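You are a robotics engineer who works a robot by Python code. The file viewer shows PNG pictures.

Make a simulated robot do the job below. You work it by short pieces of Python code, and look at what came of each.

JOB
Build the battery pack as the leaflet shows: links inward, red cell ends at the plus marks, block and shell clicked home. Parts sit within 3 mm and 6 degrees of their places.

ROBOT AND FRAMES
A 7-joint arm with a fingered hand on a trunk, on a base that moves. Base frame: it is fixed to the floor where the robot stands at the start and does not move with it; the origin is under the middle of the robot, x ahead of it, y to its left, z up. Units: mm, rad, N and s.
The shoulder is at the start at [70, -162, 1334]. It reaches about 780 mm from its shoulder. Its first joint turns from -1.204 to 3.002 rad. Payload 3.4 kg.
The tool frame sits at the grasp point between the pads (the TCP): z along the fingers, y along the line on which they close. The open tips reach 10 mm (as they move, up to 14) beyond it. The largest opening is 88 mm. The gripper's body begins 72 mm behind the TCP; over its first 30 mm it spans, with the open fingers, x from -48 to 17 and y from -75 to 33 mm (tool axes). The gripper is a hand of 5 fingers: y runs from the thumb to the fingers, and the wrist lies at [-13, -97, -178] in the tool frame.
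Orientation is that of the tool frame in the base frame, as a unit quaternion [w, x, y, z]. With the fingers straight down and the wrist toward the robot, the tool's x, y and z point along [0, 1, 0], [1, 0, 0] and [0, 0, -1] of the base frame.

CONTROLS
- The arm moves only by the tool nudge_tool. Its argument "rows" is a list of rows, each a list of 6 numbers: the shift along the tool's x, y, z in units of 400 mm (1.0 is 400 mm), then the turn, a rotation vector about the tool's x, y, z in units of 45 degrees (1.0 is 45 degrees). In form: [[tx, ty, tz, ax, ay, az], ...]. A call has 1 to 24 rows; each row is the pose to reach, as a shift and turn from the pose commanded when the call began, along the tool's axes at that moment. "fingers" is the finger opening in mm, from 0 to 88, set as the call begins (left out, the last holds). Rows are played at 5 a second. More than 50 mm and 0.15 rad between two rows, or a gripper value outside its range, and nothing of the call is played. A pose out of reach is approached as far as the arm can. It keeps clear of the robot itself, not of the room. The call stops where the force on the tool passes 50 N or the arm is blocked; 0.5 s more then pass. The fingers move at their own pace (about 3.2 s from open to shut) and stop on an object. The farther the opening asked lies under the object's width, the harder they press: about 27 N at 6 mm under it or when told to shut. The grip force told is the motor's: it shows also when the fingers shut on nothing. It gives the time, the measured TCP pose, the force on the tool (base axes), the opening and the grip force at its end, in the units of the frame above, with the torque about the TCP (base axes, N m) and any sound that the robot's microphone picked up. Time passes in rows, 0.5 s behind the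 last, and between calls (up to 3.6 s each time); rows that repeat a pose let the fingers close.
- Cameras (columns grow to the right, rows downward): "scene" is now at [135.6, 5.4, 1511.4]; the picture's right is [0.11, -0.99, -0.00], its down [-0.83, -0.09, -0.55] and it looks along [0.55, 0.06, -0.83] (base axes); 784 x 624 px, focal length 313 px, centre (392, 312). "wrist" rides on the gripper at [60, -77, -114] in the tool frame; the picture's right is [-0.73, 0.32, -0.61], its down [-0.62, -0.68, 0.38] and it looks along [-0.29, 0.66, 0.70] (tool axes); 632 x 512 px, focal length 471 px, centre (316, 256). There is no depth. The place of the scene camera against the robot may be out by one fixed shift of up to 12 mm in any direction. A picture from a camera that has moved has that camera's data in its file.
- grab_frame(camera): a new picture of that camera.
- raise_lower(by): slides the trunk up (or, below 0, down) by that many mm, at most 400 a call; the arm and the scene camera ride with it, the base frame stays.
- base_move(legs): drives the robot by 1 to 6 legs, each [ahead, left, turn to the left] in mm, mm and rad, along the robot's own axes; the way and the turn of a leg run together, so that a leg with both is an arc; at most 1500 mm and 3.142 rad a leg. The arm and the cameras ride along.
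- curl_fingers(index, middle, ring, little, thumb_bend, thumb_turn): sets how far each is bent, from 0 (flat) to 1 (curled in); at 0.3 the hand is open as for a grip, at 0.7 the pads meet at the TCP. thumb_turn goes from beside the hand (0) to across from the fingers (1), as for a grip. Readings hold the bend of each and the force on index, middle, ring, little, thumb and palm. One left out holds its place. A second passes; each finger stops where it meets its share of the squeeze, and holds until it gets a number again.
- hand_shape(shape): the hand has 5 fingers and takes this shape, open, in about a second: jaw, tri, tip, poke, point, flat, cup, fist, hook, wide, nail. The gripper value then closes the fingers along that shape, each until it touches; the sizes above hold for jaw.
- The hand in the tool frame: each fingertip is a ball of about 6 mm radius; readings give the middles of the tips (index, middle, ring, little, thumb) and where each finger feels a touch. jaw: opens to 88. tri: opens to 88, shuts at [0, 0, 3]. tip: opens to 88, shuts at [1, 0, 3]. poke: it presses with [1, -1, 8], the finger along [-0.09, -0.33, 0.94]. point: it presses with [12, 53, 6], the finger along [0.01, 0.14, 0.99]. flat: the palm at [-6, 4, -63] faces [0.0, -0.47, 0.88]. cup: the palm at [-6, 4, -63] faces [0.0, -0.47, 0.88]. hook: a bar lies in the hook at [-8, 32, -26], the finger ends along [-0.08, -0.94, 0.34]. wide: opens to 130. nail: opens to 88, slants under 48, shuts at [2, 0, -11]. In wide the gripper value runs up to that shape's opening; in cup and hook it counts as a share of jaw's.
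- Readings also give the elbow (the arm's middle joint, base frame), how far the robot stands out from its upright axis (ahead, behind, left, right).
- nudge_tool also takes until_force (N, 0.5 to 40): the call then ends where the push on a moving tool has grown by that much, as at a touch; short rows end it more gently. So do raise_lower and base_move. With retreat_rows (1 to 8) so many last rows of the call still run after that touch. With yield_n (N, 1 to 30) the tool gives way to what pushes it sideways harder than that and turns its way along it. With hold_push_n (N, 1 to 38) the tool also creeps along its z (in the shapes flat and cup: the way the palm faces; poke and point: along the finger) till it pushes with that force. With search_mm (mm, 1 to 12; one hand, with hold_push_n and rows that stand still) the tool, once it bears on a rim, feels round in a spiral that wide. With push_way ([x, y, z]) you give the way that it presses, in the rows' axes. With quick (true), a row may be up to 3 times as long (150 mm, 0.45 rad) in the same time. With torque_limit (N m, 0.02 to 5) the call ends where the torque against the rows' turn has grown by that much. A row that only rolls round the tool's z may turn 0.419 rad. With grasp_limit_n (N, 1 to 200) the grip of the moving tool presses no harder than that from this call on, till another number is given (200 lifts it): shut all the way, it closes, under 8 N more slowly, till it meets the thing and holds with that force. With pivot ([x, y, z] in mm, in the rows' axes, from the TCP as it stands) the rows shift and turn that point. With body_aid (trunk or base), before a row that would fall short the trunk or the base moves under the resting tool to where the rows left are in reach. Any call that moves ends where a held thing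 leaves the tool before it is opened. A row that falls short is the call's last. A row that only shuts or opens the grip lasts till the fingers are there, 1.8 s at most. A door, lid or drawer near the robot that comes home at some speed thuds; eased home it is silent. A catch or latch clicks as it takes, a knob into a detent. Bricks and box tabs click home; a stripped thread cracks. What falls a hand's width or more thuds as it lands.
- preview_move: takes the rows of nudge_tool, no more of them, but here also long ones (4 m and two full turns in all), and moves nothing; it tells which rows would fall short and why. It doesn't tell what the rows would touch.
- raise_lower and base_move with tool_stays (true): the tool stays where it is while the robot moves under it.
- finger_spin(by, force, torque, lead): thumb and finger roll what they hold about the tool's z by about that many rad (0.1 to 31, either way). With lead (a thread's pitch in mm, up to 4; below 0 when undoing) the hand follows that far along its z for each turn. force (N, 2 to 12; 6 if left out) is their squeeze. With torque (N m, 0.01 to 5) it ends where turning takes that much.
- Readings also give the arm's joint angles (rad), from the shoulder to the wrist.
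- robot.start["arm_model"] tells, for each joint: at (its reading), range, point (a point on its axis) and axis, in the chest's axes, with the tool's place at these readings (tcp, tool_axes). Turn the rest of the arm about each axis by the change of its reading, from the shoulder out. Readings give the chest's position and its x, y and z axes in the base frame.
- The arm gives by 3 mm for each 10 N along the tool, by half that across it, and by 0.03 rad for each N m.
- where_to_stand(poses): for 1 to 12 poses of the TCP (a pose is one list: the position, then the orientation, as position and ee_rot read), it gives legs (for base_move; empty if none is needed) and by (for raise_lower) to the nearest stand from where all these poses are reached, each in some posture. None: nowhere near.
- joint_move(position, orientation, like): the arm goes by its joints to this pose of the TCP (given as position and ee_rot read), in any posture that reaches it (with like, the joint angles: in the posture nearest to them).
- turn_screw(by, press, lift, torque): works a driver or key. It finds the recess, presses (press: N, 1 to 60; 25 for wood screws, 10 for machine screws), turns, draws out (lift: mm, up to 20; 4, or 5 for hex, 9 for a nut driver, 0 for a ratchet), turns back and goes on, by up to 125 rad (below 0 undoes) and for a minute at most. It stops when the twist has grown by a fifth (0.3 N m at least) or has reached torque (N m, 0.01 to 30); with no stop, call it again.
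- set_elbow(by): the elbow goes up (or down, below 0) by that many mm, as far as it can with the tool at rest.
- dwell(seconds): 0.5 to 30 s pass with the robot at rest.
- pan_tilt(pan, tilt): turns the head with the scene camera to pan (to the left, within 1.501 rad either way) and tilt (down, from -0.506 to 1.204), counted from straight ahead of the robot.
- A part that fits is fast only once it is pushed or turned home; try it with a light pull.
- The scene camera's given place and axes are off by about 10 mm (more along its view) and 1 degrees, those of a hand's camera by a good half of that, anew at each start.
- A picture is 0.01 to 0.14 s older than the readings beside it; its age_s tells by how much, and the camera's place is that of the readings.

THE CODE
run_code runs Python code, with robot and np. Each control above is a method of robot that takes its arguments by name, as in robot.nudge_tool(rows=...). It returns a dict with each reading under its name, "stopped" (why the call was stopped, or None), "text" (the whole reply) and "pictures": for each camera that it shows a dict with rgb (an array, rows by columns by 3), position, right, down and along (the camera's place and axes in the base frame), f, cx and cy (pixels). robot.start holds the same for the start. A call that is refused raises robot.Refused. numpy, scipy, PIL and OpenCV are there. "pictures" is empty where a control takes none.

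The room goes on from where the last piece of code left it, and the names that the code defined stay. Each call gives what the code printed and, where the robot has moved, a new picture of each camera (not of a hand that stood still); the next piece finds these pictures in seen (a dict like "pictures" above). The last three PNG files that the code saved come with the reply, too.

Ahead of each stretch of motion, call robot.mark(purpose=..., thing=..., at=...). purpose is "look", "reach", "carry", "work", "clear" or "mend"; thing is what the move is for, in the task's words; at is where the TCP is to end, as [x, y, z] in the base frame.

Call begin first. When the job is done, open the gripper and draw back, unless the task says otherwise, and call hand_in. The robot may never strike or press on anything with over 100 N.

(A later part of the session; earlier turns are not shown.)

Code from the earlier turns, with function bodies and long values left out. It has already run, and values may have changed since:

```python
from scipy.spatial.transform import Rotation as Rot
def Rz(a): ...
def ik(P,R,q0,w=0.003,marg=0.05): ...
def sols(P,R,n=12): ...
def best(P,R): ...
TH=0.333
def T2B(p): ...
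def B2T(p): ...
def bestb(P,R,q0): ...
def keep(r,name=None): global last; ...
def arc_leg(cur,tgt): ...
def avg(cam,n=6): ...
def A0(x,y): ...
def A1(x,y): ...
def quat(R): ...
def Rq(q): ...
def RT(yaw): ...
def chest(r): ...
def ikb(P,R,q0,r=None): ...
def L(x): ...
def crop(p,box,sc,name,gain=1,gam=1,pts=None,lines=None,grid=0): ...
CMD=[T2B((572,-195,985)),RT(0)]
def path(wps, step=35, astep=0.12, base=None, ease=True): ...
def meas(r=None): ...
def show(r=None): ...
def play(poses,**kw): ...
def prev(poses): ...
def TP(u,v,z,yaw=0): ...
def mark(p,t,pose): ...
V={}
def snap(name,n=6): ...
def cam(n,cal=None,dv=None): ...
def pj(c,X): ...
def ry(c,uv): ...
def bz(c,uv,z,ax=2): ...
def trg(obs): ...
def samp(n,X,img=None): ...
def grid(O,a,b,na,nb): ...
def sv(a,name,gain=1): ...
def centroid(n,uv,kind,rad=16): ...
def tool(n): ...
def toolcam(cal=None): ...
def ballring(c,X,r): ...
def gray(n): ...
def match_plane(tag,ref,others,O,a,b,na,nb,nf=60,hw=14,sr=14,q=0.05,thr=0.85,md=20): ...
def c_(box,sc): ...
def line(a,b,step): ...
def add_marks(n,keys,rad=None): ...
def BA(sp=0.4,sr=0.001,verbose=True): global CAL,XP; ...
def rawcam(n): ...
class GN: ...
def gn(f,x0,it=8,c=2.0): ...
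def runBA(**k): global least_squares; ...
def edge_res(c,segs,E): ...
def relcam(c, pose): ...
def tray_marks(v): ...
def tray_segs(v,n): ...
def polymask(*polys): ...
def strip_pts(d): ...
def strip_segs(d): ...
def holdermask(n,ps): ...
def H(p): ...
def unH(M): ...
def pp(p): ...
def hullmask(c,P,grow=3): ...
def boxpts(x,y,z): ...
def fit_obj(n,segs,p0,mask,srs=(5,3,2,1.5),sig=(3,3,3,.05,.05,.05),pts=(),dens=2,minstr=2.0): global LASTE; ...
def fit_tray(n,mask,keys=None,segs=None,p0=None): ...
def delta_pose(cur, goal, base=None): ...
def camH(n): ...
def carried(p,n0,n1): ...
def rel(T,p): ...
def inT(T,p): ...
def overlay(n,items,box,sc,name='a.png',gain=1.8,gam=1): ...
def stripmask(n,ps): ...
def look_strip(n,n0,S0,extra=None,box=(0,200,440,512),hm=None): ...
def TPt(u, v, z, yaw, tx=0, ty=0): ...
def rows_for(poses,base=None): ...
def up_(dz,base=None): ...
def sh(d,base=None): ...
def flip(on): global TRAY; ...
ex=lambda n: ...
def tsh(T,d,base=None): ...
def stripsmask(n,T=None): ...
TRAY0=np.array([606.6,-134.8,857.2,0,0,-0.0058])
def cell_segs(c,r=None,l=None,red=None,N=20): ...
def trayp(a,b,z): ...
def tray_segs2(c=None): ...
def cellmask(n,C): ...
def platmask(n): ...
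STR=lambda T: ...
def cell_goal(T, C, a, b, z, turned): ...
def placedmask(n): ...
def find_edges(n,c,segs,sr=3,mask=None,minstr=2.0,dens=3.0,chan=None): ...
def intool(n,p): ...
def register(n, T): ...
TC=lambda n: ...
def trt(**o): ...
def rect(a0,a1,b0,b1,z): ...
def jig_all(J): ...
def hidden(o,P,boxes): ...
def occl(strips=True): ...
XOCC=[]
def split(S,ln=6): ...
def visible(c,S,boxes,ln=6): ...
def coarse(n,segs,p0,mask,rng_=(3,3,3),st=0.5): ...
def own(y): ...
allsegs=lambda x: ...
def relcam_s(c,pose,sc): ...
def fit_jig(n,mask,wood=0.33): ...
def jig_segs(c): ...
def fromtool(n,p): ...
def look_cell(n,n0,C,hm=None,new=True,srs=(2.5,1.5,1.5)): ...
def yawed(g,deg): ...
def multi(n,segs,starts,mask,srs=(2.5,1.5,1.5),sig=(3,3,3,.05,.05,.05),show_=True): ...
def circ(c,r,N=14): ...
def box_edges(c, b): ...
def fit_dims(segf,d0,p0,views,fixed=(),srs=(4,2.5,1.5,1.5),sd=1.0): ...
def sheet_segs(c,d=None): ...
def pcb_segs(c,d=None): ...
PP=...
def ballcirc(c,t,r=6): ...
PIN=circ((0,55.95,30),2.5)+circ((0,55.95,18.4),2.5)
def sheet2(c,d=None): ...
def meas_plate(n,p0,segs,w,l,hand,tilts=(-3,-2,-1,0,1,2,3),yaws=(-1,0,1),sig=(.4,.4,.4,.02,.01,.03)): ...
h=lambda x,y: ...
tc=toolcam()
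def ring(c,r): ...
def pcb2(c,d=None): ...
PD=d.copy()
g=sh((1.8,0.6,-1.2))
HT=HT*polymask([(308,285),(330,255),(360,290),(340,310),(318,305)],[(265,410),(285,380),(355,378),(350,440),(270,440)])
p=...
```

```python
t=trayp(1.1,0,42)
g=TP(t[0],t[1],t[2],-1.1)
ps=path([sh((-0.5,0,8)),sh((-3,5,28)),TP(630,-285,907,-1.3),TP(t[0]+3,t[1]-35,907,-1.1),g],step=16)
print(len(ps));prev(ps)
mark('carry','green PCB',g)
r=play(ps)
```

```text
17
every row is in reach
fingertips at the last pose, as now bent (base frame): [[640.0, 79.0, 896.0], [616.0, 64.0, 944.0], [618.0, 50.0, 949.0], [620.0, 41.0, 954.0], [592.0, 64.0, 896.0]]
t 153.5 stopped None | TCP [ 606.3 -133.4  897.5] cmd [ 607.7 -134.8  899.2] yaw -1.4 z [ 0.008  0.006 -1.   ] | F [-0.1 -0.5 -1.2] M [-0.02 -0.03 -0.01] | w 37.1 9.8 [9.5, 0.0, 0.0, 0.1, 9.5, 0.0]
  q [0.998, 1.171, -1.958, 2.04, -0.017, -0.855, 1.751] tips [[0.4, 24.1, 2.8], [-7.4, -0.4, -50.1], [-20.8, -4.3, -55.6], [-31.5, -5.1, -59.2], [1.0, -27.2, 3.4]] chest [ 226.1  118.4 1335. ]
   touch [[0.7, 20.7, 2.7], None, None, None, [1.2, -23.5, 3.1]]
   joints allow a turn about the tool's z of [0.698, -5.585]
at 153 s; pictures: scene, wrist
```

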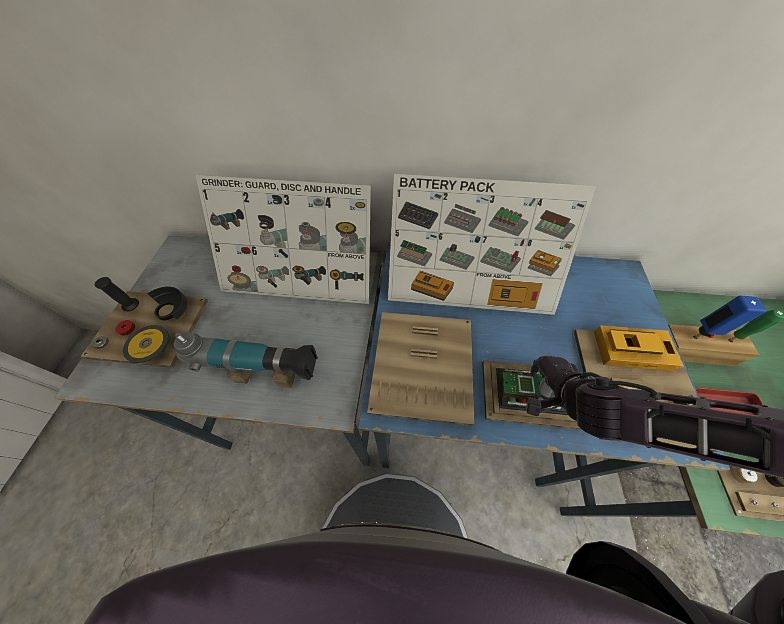

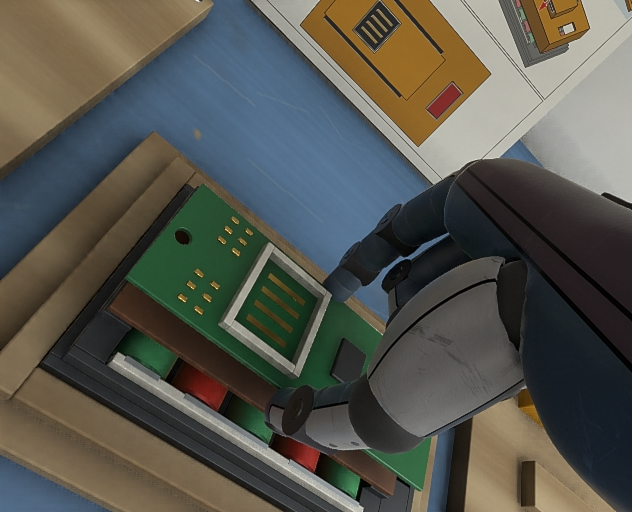

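```python
snap('p4')
XOCC.append((-25.5,25.5,-62,62,18.4,21))
print(XOCC)
def fit_tray2(n,mask,extra=()):
    # tray from its own edges, the jig and the parts already laid on it
    x=fit_jig(n,mask);return x
def meas_plate(n,p0,segs,w,l,hand,tilts=(-3,-2,-1,0,1,2,3),yaws=(-1,0,1),sig=(1,1,1,.02,.01,.03),top=0):
    st=[inT(p0,(0,0,0,np.radians(a),0,np.radians(y))) for a in tilts for y in yaws]
    p=multi(n,segs,st,hand,srs=(2,1.5,1.2),sig=sig)
    m=hand*hullmask(relcam(cam(n),p),boxpts((-w,w),(-l,l),(-2.2,top)))
    T=fit_jig(n,m);q=rel(T,p)
    print(' tray',pp(T),'\n rel',pp(q),'holes',inT(q,(0,55.95,0,0,0,0))[:3].round(2),inT(q,(0,-55.95,0,0,0,0))[:3].round(2),'tool',rel(T,np.r_[tool(n)[0],0,0,0])[:3].round(2))
    return p,T
p,T=meas_plate('p4',carried(PP['p3'],'p3','p4'),pcb2,*PD[:2],HT);PP['p4']=p
overlay('p4',[(p,pcb2),(T,PIN),(inT(T,(0,0,20.7,0,0,0)),sheet2)],(0,120,460,512),3,'a.png',gain=1.5)
```

```text
[(-25.5, 25.5, -62, 62, 18.4, 21)]
462.8 [   0.57   -1.19    1.5  -179.78   -0.56   89.87]
462.1 [   0.56   -1.19    1.51 -179.77   -0.56   89.86]
459.8 [   0.59   -1.22    1.47 -179.76   -0.59   89.87]
459.7 [   0.59   -1.22    1.46 -179.76   -0.59   89.87]
  jig n 160 688 med 0.13 0.33
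 tray [ 605.08 -135.48  857.52    0.08    0.07   -0.3 ] 
 rel [-2.02  2.15 38.2   0.42  0.05 -1.1 ] holes [-0.95 58.09 38.61] [ -3.09 -53.79  37.79] tool [-0.85  1.55 39.71]
at 153 s; pictures: a.png
```

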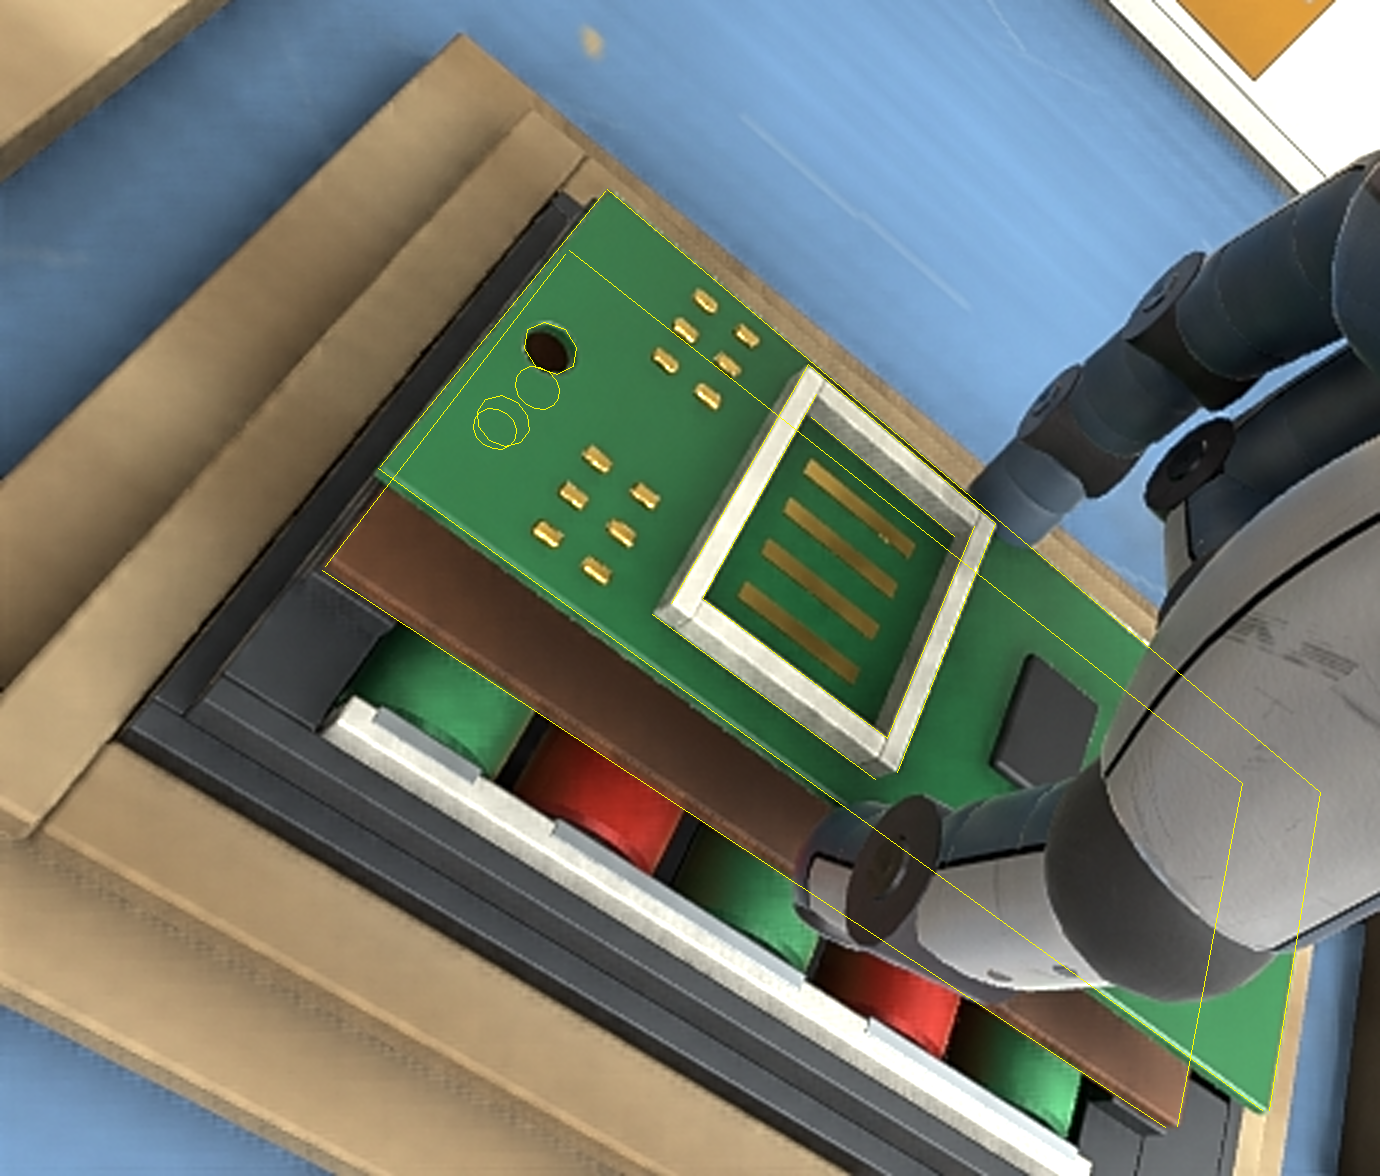

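```python
g=yawed(tsh(T,(1.3,-2.15,-5.2)),0.9)
mark('carry','green PCB',g)
r=play(line(CMD,g,2),until_force=1.5)
```

```text
t 154.6 stopped None | TCP [ 607.1 -135.6  892.3] cmd [ 609. -137.  894.] yaw -0.4 z [ 0.006  0.002 -1.   ] | F [ 0.1 -0.1 -0.9] M [-0.03 -0.01  0.04] | w 37.1 9.8 [9.5, 0.1, 0.1, 0.1, 9.5, 0.0]
  q [0.995, 1.168, -1.96, 2.016, -0.024, -0.827, 1.74] tips [[0.4, 24.1, 2.8], [-7.4, -0.4, -50.1], [-20.8, -4.3, -55.6], [-31.5, -5.1, -59.2], [1.0, -27.2, 3.4]] chest [ 226.   118.2 1335. ]
   touch [[0.2, 21.3, 2.7], None, None, None, [0.6, -22.4, 3.6]]
   joints allow a turn about the tool's z of [0.698, -5.585]
at 155 s; pictures: scene, wrist
```

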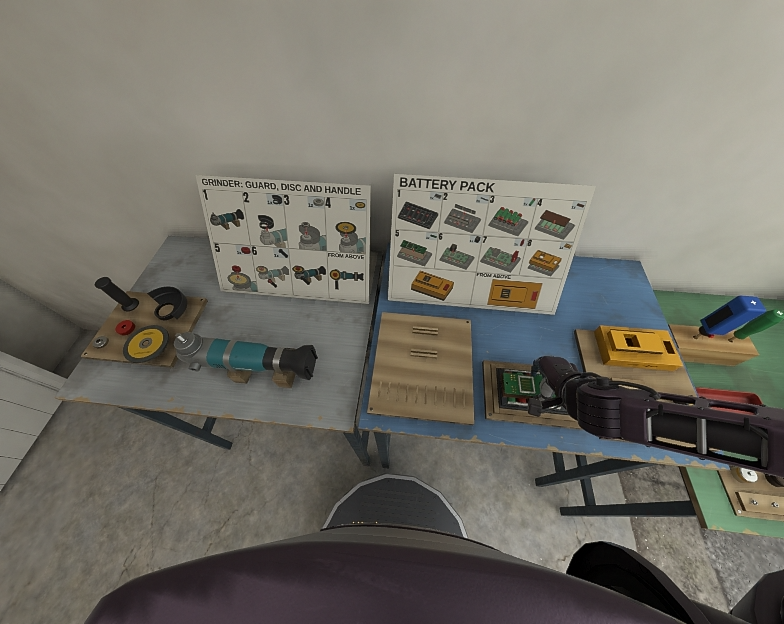

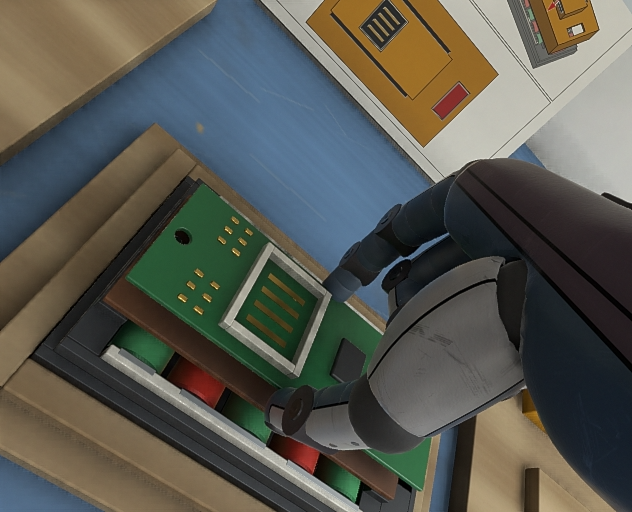

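```python
snap('p5')
p,T=meas_plate('p5',carried(PP['p4'],'p4','p5'),pcb2,*PD[:2],HT,tilts=(-1,0,1),yaws=(-.5,0,.5));PP['p5']=p
overlay('p5',[(p,pcb2),(T,PIN),(inT(T,(0,0,20.7,0,0,0)),sheet2)],(0,120,460,512),3,'a.png',gain=1.5)
overlay('p5',[(T,circ((0,55.95,30),1.25))],(155,205,210,270),14,'b.png',gain=3)
```

```text
482.1 [   0.63   -1.27    1.37 -179.74   -0.58   89.85]
482.1 [   0.63   -1.27    1.37 -179.74   -0.58   89.84]
482.1 [   0.63   -1.27    1.37 -179.74   -0.58   89.85]
482.1 [   0.63   -1.27    1.37 -179.74   -0.58   89.84]
  jig n 211 742 med 0.15 0.33
 tray [ 606.19 -135.36  858.96    0.14    0.07   -0.24] 
 rel [-0.32 -0.13 33.99  0.2   0.07  0.03] holes [-0.35 55.82 34.18] [ -0.3  -56.08  33.79] tool [ 0.94 -0.76 35.37]
at 155 s; pictures: a.png, b.png
```

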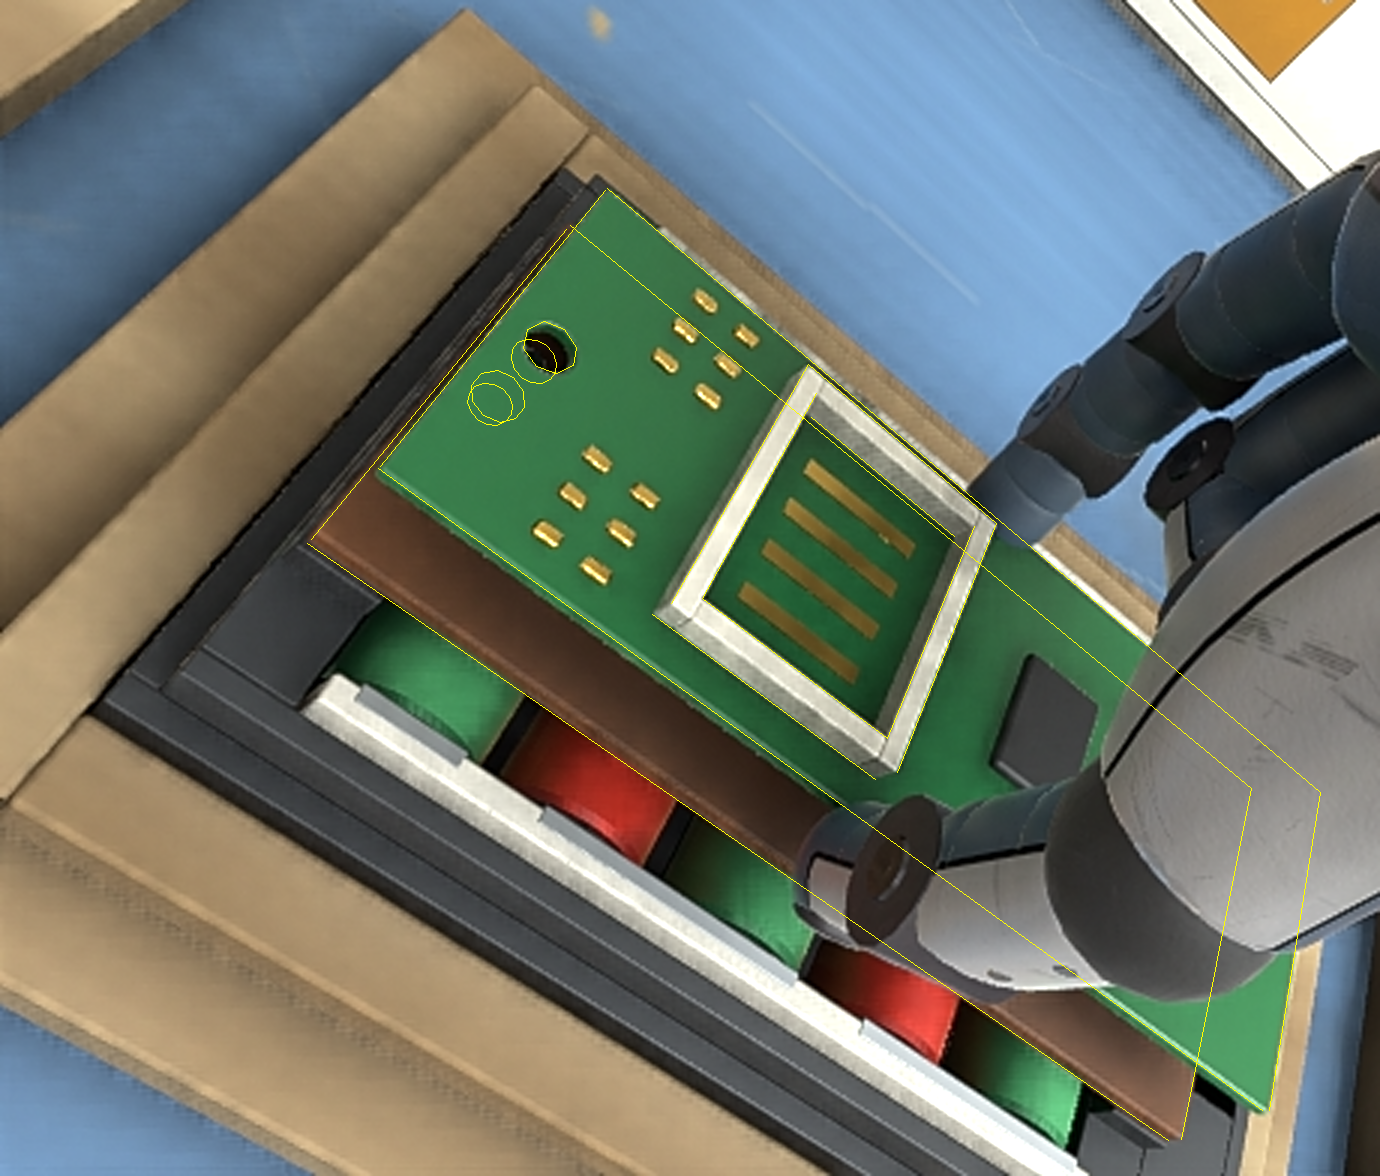

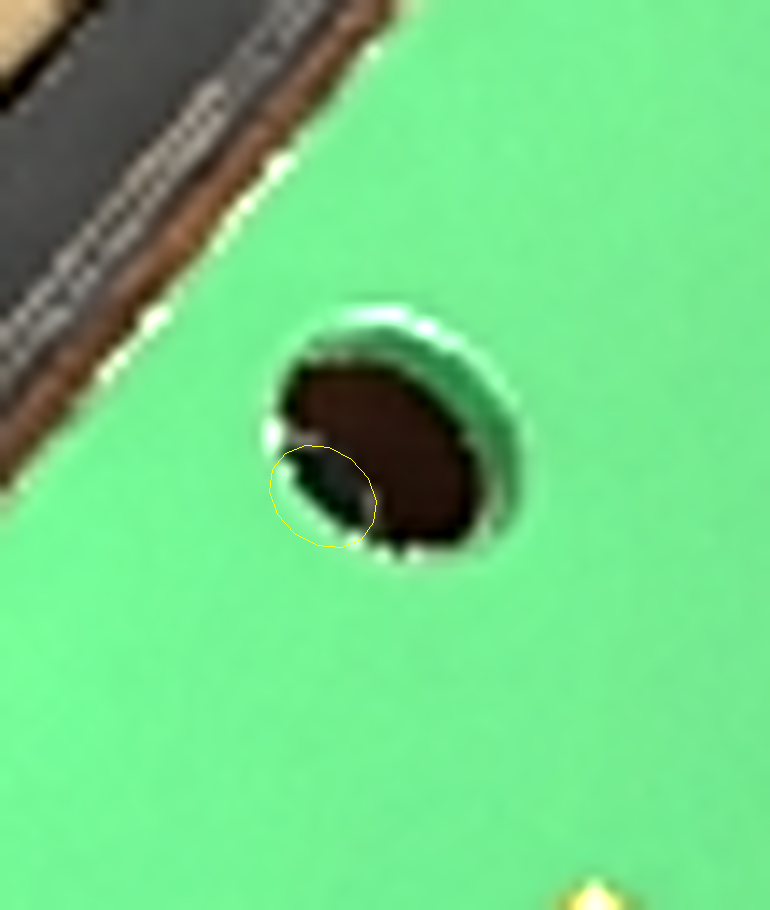

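```python
g=tsh(T,(0,0.1,-6.0))
mark('carry','green PCB',g)
r=play(line(CMD,g,1.0),until_force=2)
```

```text
t 156.4 stopped None | TCP [ 608.9 -135.4  887. ] cmd [ 609.  -136.8  888. ] yaw -0.4 z [ 0.006  0.002 -1.   ] | F [-0.6  1.1 -0.1] M [-0.03  0.01  0.02] | w 37.2 9.9 [9.6, 0.0, 0.0, 0.1, 9.9, 0.0]
  q [0.981, 1.157, -1.957, 1.995, -0.037, -0.819, 1.751] tips [[0.4, 24.1, 2.8], [-7.4, -0.4, -50.1], [-20.8, -4.3, -55.6], [-31.5, -5.1, -59.2], [0.2, -27.0, 3.4]] chest [ 225.9  118.5 1335. ]
   touch [[0.0, 20.9, 2.6], None, None, None, [-0.7, -23.4, 3.4]]
   joints allow a turn about the tool's z of [0.698, -5.585]
at 156 s; pictures: scene, wrist
```

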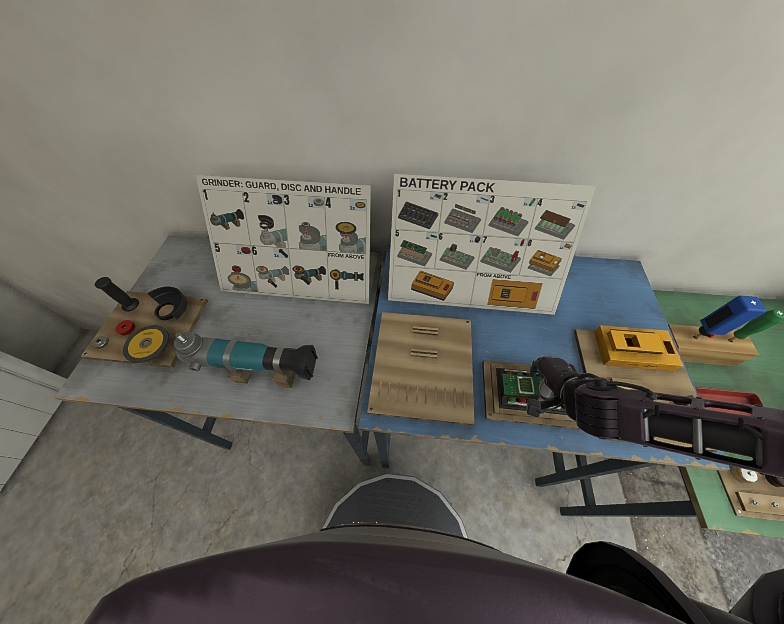

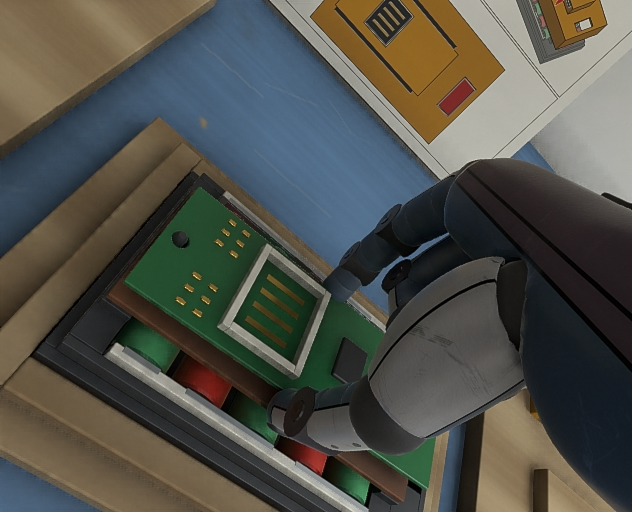

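```python
snap('p6')
p,T=meas_plate('p6',carried(PP['p5'],'p5','p6'),pcb2,*PD[:2],HT);PP['p6']=p
overlay('p6',[(p,pcb2),(T,PIN),(inT(T,(0,0,20.7,0,0,0)),sheet2)],(0,120,460,512),3,'a.png',gain=1.5)
overlay('p6',[(T,circ((0,55.95,30),1.25))],(155,205,210,270),14,'b.png',gain=2)
```

```text
470.3 [  0.56  -1.23   1.2  178.54  -0.5   89.26]
470.3 [  0.56  -1.23   1.2  178.54  -0.49  89.26]
470.2 [  0.56  -1.23   1.2  178.54  -0.5   89.26]
470.2 [  0.56  -1.23   1.2  178.54  -0.49  89.26]
  jig n 221 768 med 0.16 0.31
 tray [ 604.74 -135.13  857.45    0.43    0.11   -0.19] 
 rel [ 0.61 -0.14 29.07 -1.71 -0.05  0.55] holes [ 0.08 55.78 27.4 ] [  1.15 -56.07  30.74] tool [ 1.83 -0.71 30.29]
at 156 s; pictures: a.png, b.png
```

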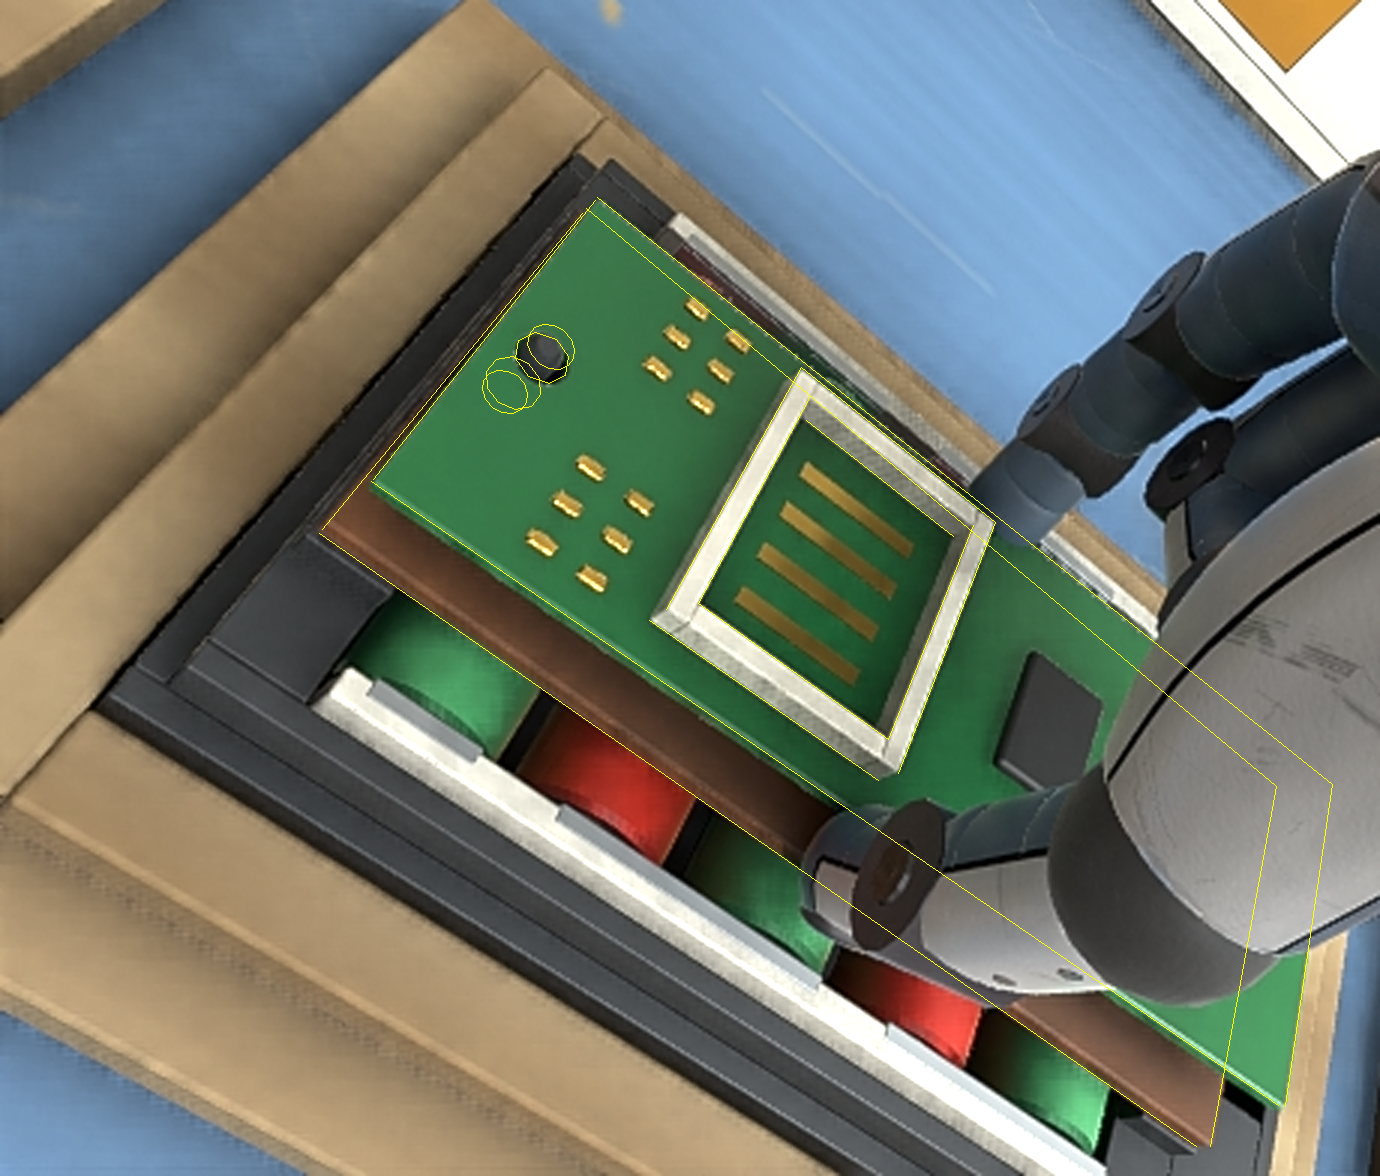

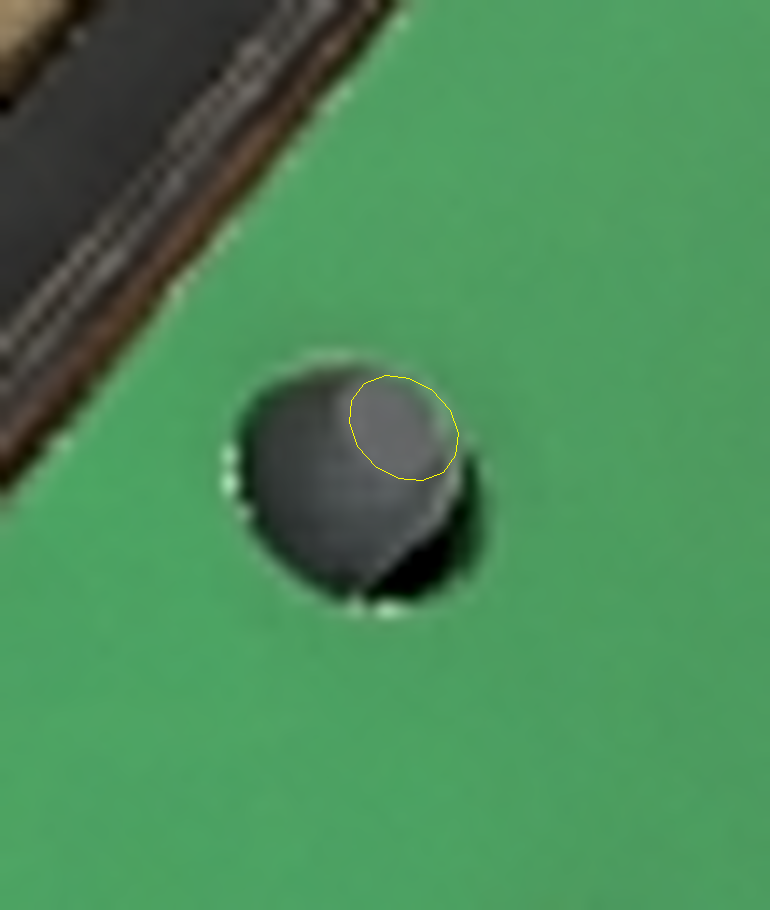

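```python
g=tsh(T,(-0.85,0.15,-0.8));g=(g[0],Rz(TH)@Rot.from_rotvec(np.radians([0.7,0,-0.1])).as_matrix()@Rz(-TH)@g[1])
mark('carry','green PCB',g)
r=play([tsh(T,(-0.7,0.15,-0.1))]+line(tsh(T,(-0.85,0.15,-0.1)),g,0.3),until_force=2.5)
```

```text
t 157.6 stopped None | TCP [ 606.6 -136.2  885.5] cmd [ 608.1 -136.7  887.2] yaw -0.4 z [ 0.005  0.011 -1.   ] | F [ 0.3  0.8 -1. ] M [-0.   -0.01  0.01] | w 37.0 9.7 [9.8, 0.0, 0.0, 0.1, 9.9, 0.0]
  q [0.976, 1.159, -1.951, 1.991, -0.04, -0.806, 1.756] tips [[-0.5, 24.4, 3.0], [-7.4, -0.4, -50.1], [-20.8, -4.3, -55.6], [-31.5, -5.1, -59.2], [1.7, -27.1, 3.0]] chest [ 226.1  118.2 1335. ]
   touch [[0.2, 21.8, 2.5], None, None, None, [1.1, -23.3, 2.7]]
   joints allow a turn about the tool's z of [0.698, -5.585]
at 158 s; pictures: scene, wrist
```

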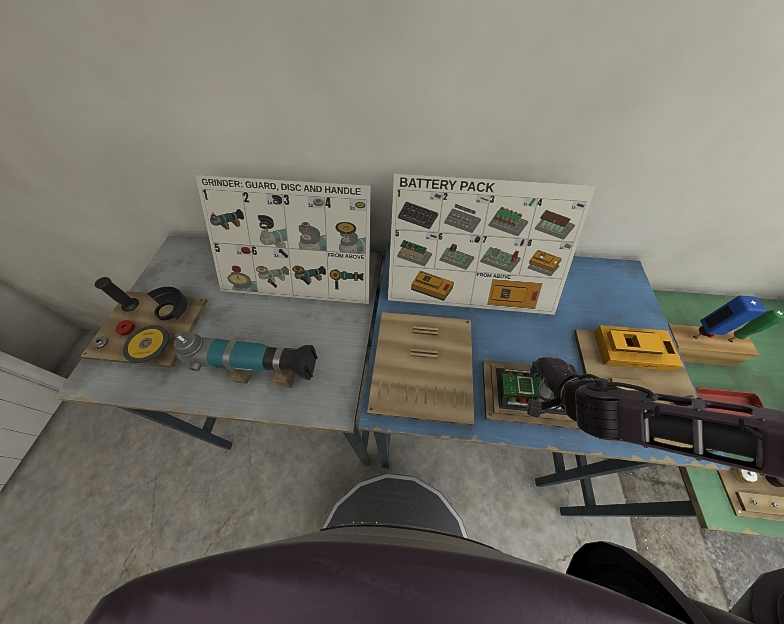

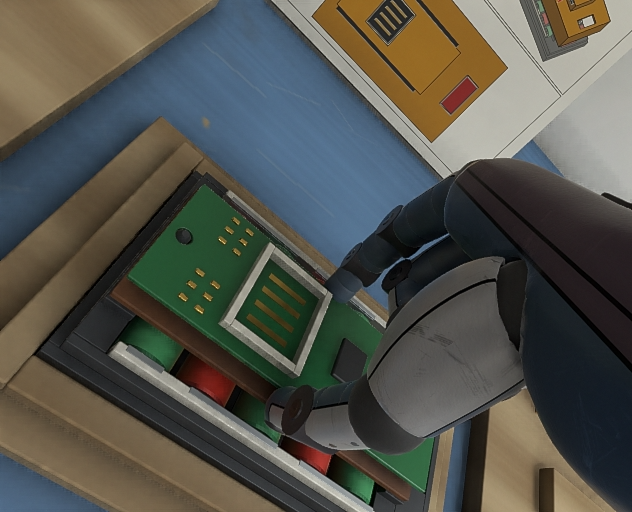

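```python
snap('p7')
p,T=meas_plate('p7',carried(PP['p6'],'p6','p7'),pcb2,*PD[:2],HT);PP['p7']=p
overlay('p7',[(p,pcb2),(T,PIN),(inT(T,(0,0,20.7,0,0,0)),sheet2)],(0,120,460,512),3,'a.png',gain=1.5)
```

```text
468.4 [  0.37  -1.02   1.31 179.4   -0.45  90.44]
468.4 [  0.37  -1.02   1.31 179.4   -0.47  90.44]
468.4 [  0.37  -1.02   1.31 179.4   -0.45  90.44]
468.4 [  0.37  -1.02   1.31 179.4   -0.46  90.44]
  jig n 212 765 med 0.14 0.32
 tray [ 604.7  -136.57  857.85    0.49    0.17   -0.22] 
 rel [ 0.38  0.15 27.65 -0.45 -0.04 -0.57] holes [ 0.94 56.09 27.21] [ -0.18 -55.8   28.09] tool [ 1.38 -0.23 28.96]
at 158 s; pictures: a.png
```

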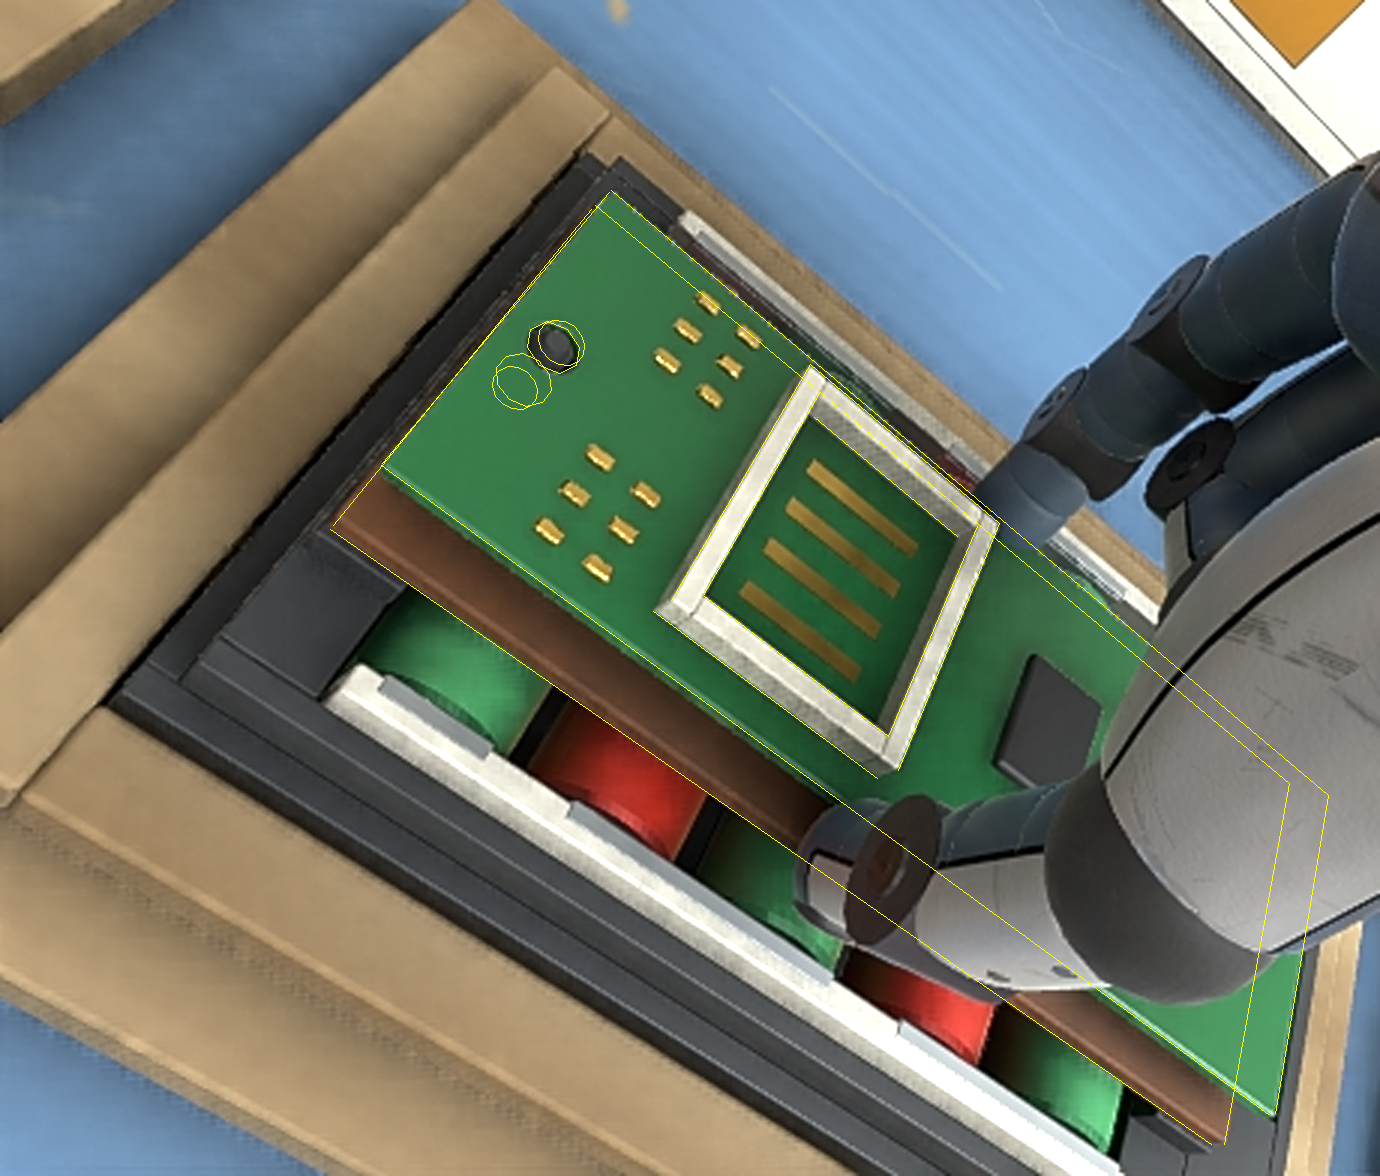

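```python
g=sh((0,-28,45))
mark('clear','green PCB',g)
r=play([tuple(CMD)]*3+path([up_(10),g],step=14),fingers=47)
```

```text
t 160.3 stopped None | TCP [ 607.  -163.5  932.4] cmd [ 608.1 -164.7  932.2] yaw -0.3 z [ 0.006  0.012 -1.   ] | F [-0.  -0.9 -0.2] M [ 0.02 -0.01 -0.02] | w 47.8 0.0 [0.1, 0.0, 0.0, 0.1, 0.0, 0.0]
  q [1.117, 1.314, -1.983, 2.096, 0.094, -0.752, 1.614] tips [[0.3, 30.3, 2.6], [-7.3, -2.7, -40.2], [-21.0, -5.7, -44.9], [-30.9, -7.4, -51.6], [0.0, -30.3, 2.5]] chest [ 226.4  119.2 1333.7]
   joints allow a turn about the tool's z of [0.698, -0.698]
at 160 s; pictures: scene, wrist
```

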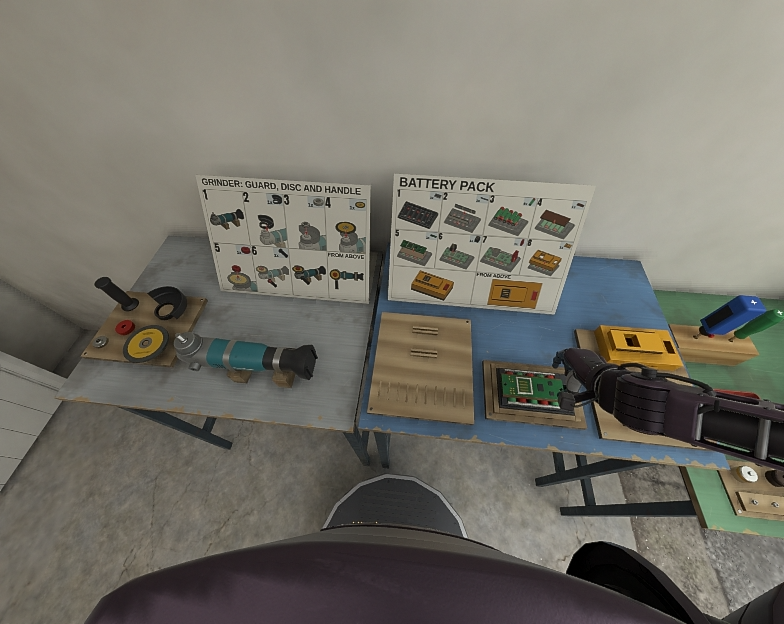

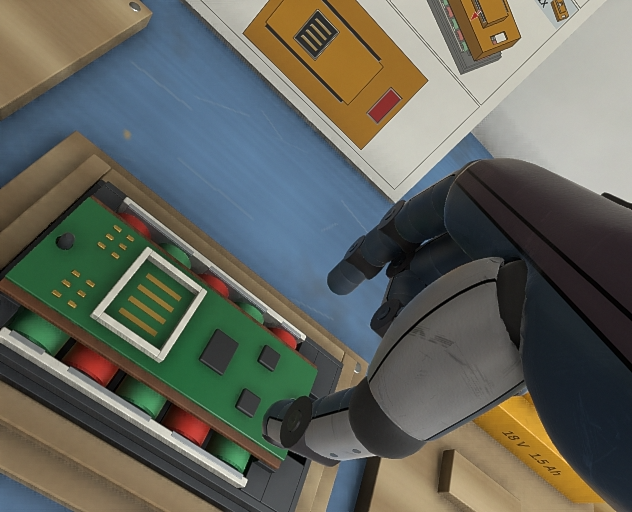

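```python
snap('p8')
p0=inT(TRAY0,(0,0,22.3,0,0,0))
T=fit_jig('p8',HT*hullmask(relcam(cam('p8'),p0),boxpts((-26,26),(-63,63),(-4,0))))
p=multi('p8',pcb2,[inT(T,(0,0,z,np.radians(a),0,0)) for z in(22,23,24,25) for a in (-2,0,2)],HT,srs=(2,1.5,1.2),sig=(1,1,2,.02,.02,.01));print(pp(T),pp(rel(T,p)))
PP['p8']=p;T8=T
overlay('p8',[(p,pcb2),(T,PIN)],(0,120,460,512),3,'a.png',gain=1.7)
S8=avg('scene');crop(S8,(650,380,740,450),12,'b.png',gain=1.5)
```

```text
jig n 190 619 med 0.12 0.24
580.7 [ 28.63  -0.67  51.26 179.43  -0.31  90.04]
580.7 [ 28.63  -0.67  51.26 179.43  -0.31  90.04]
580.6 [ 28.63  -0.67  51.26 179.43  -0.31  90.04]
580.6 [ 28.63  -0.67  51.26 179.43  -0.31  90.04]
[ 606.42 -135.49  857.16    0.03    0.04   -0.25] [ 0.18  0.6  23.68 -0.05 -0.07 -0.09]
at 160 s; pictures: a.png, b.png
```

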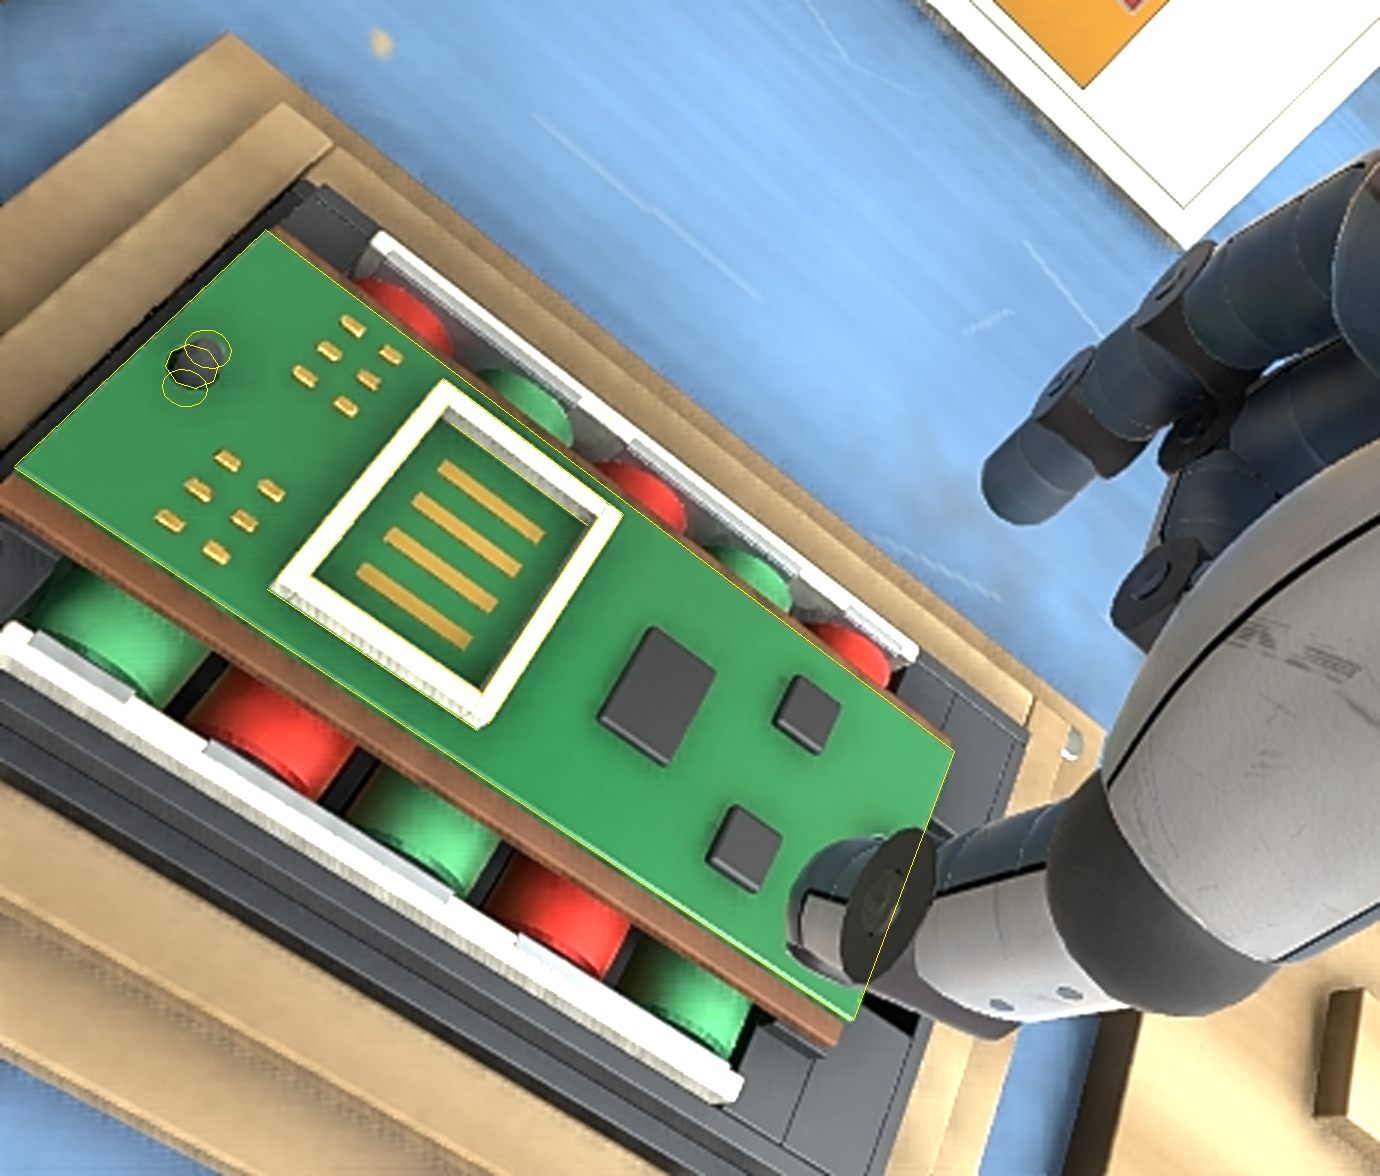

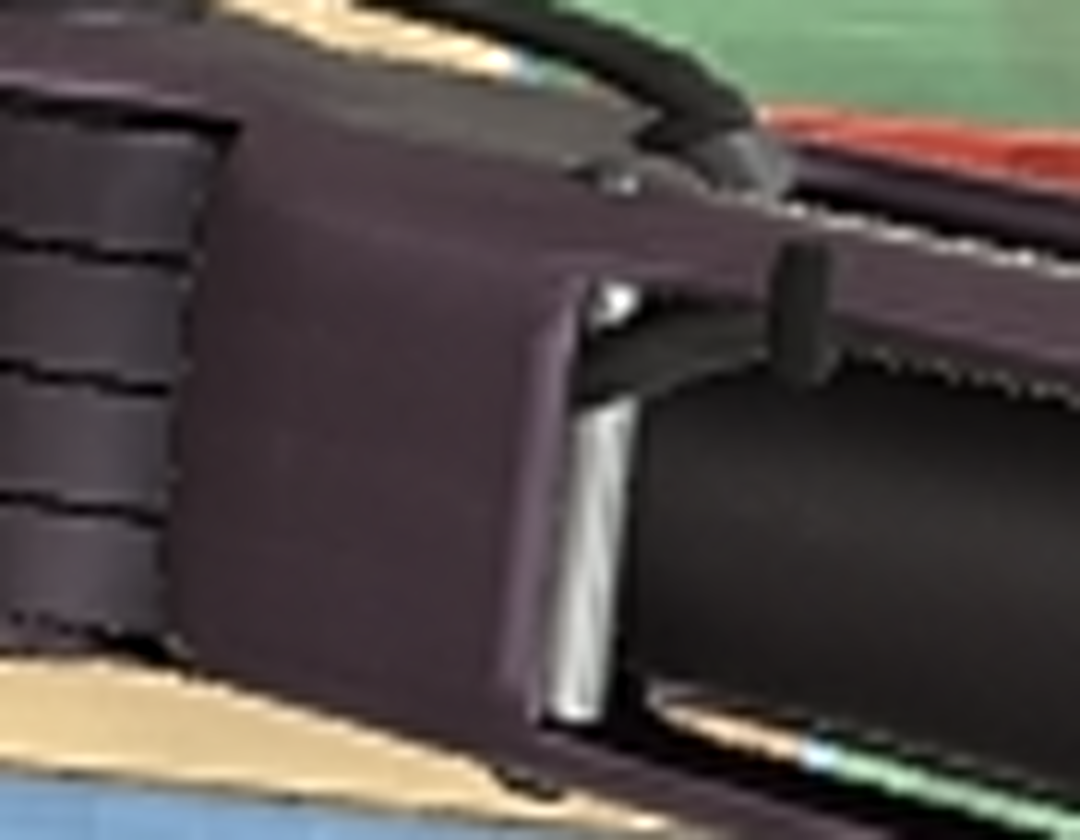

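```python
for n,u in (('p3',(298,412)),('p2',(295,428)),('s2',(292,436))):
    print(n,V[n]['st']['fingertips'][4],[bz(tc,np.array(u,float),x,0).round(1) for x in (6,8,10)])
ls=[ring(bz(tc,np.array((298,412.)),8,0),7.5),ballcirc(tc,np.array([0.3,-26.6,2.1]),6.5)]
crop(V['p3'],(240,330,460,480),5,'a.png',gain=1.5,lines=ls)
crop(V['s3'],(440,370,632,512),6,'b.png',gain=1.5)
crop(V['s1'],(390,380,582,512),6,'c.png',gain=1.5)
g=TP(604,-459,915,12)
ps=path([TP(604,-330,935,6),g],step=30);prev(ps);prev([TP(604,-459,870,12)]);prev([TP(560,-454,890,7)]);prev([TP(729,-382,890,0)])
```

```text
p3 [0.3, -26.6, 2.1] [array([  6. , -33.9, -14.3]), array([  8. , -35.7, -17.9]), array([ 10. , -37.4, -21.4])]
p2 [-0.2, -32.0, 2.6] [array([  6. , -38.8, -15.9]), array([  8. , -40.4, -19.4]), array([ 10. , -42. , -22.8])]
s2 [0.0, -36.8, 1.9] [array([  6. , -41. , -15.9]), array([  8. , -42.5, -19.4]), array([ 10. , -44.1, -22.9])]
every row is in reach
fingertips at the last pose, as now bent (base frame): [[745.0, -220.0, 911.0], [720.0, -244.0, 954.0], [724.0, -257.0, 960.0], [729.0, -266.0, 966.0], [693.0, -251.0, 911.0]]
every row is in reach
fingertips at the last pose, as now bent (base frame): [[745.0, -220.0, 866.0], [720.0, -243.0, 909.0], [725.0, -257.0, 915.0], [729.0, -266.0, 921.0], [693.0, -251.0, 866.0]]
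every row is in reach
fingertips at the last pose, as now bent (base frame): [[703.0, -232.0, 886.0], [676.0, -253.0, 929.0], [680.0, -267.0, 935.0], [683.0, -277.0, 941.0], [649.0, -259.0, 886.0]]
every row is in reach
fingertips at the last pose, as now bent (base frame): [[841.0, -113.0, 887.0], [812.0, -130.0, 930.0], [813.0, -144.0, 936.0], [816.0, -154.0, 942.0], [784.0, -132.0, 886.0]]
at 160 s; pictures: scene, wrist, a.png, b.png, c.png
```

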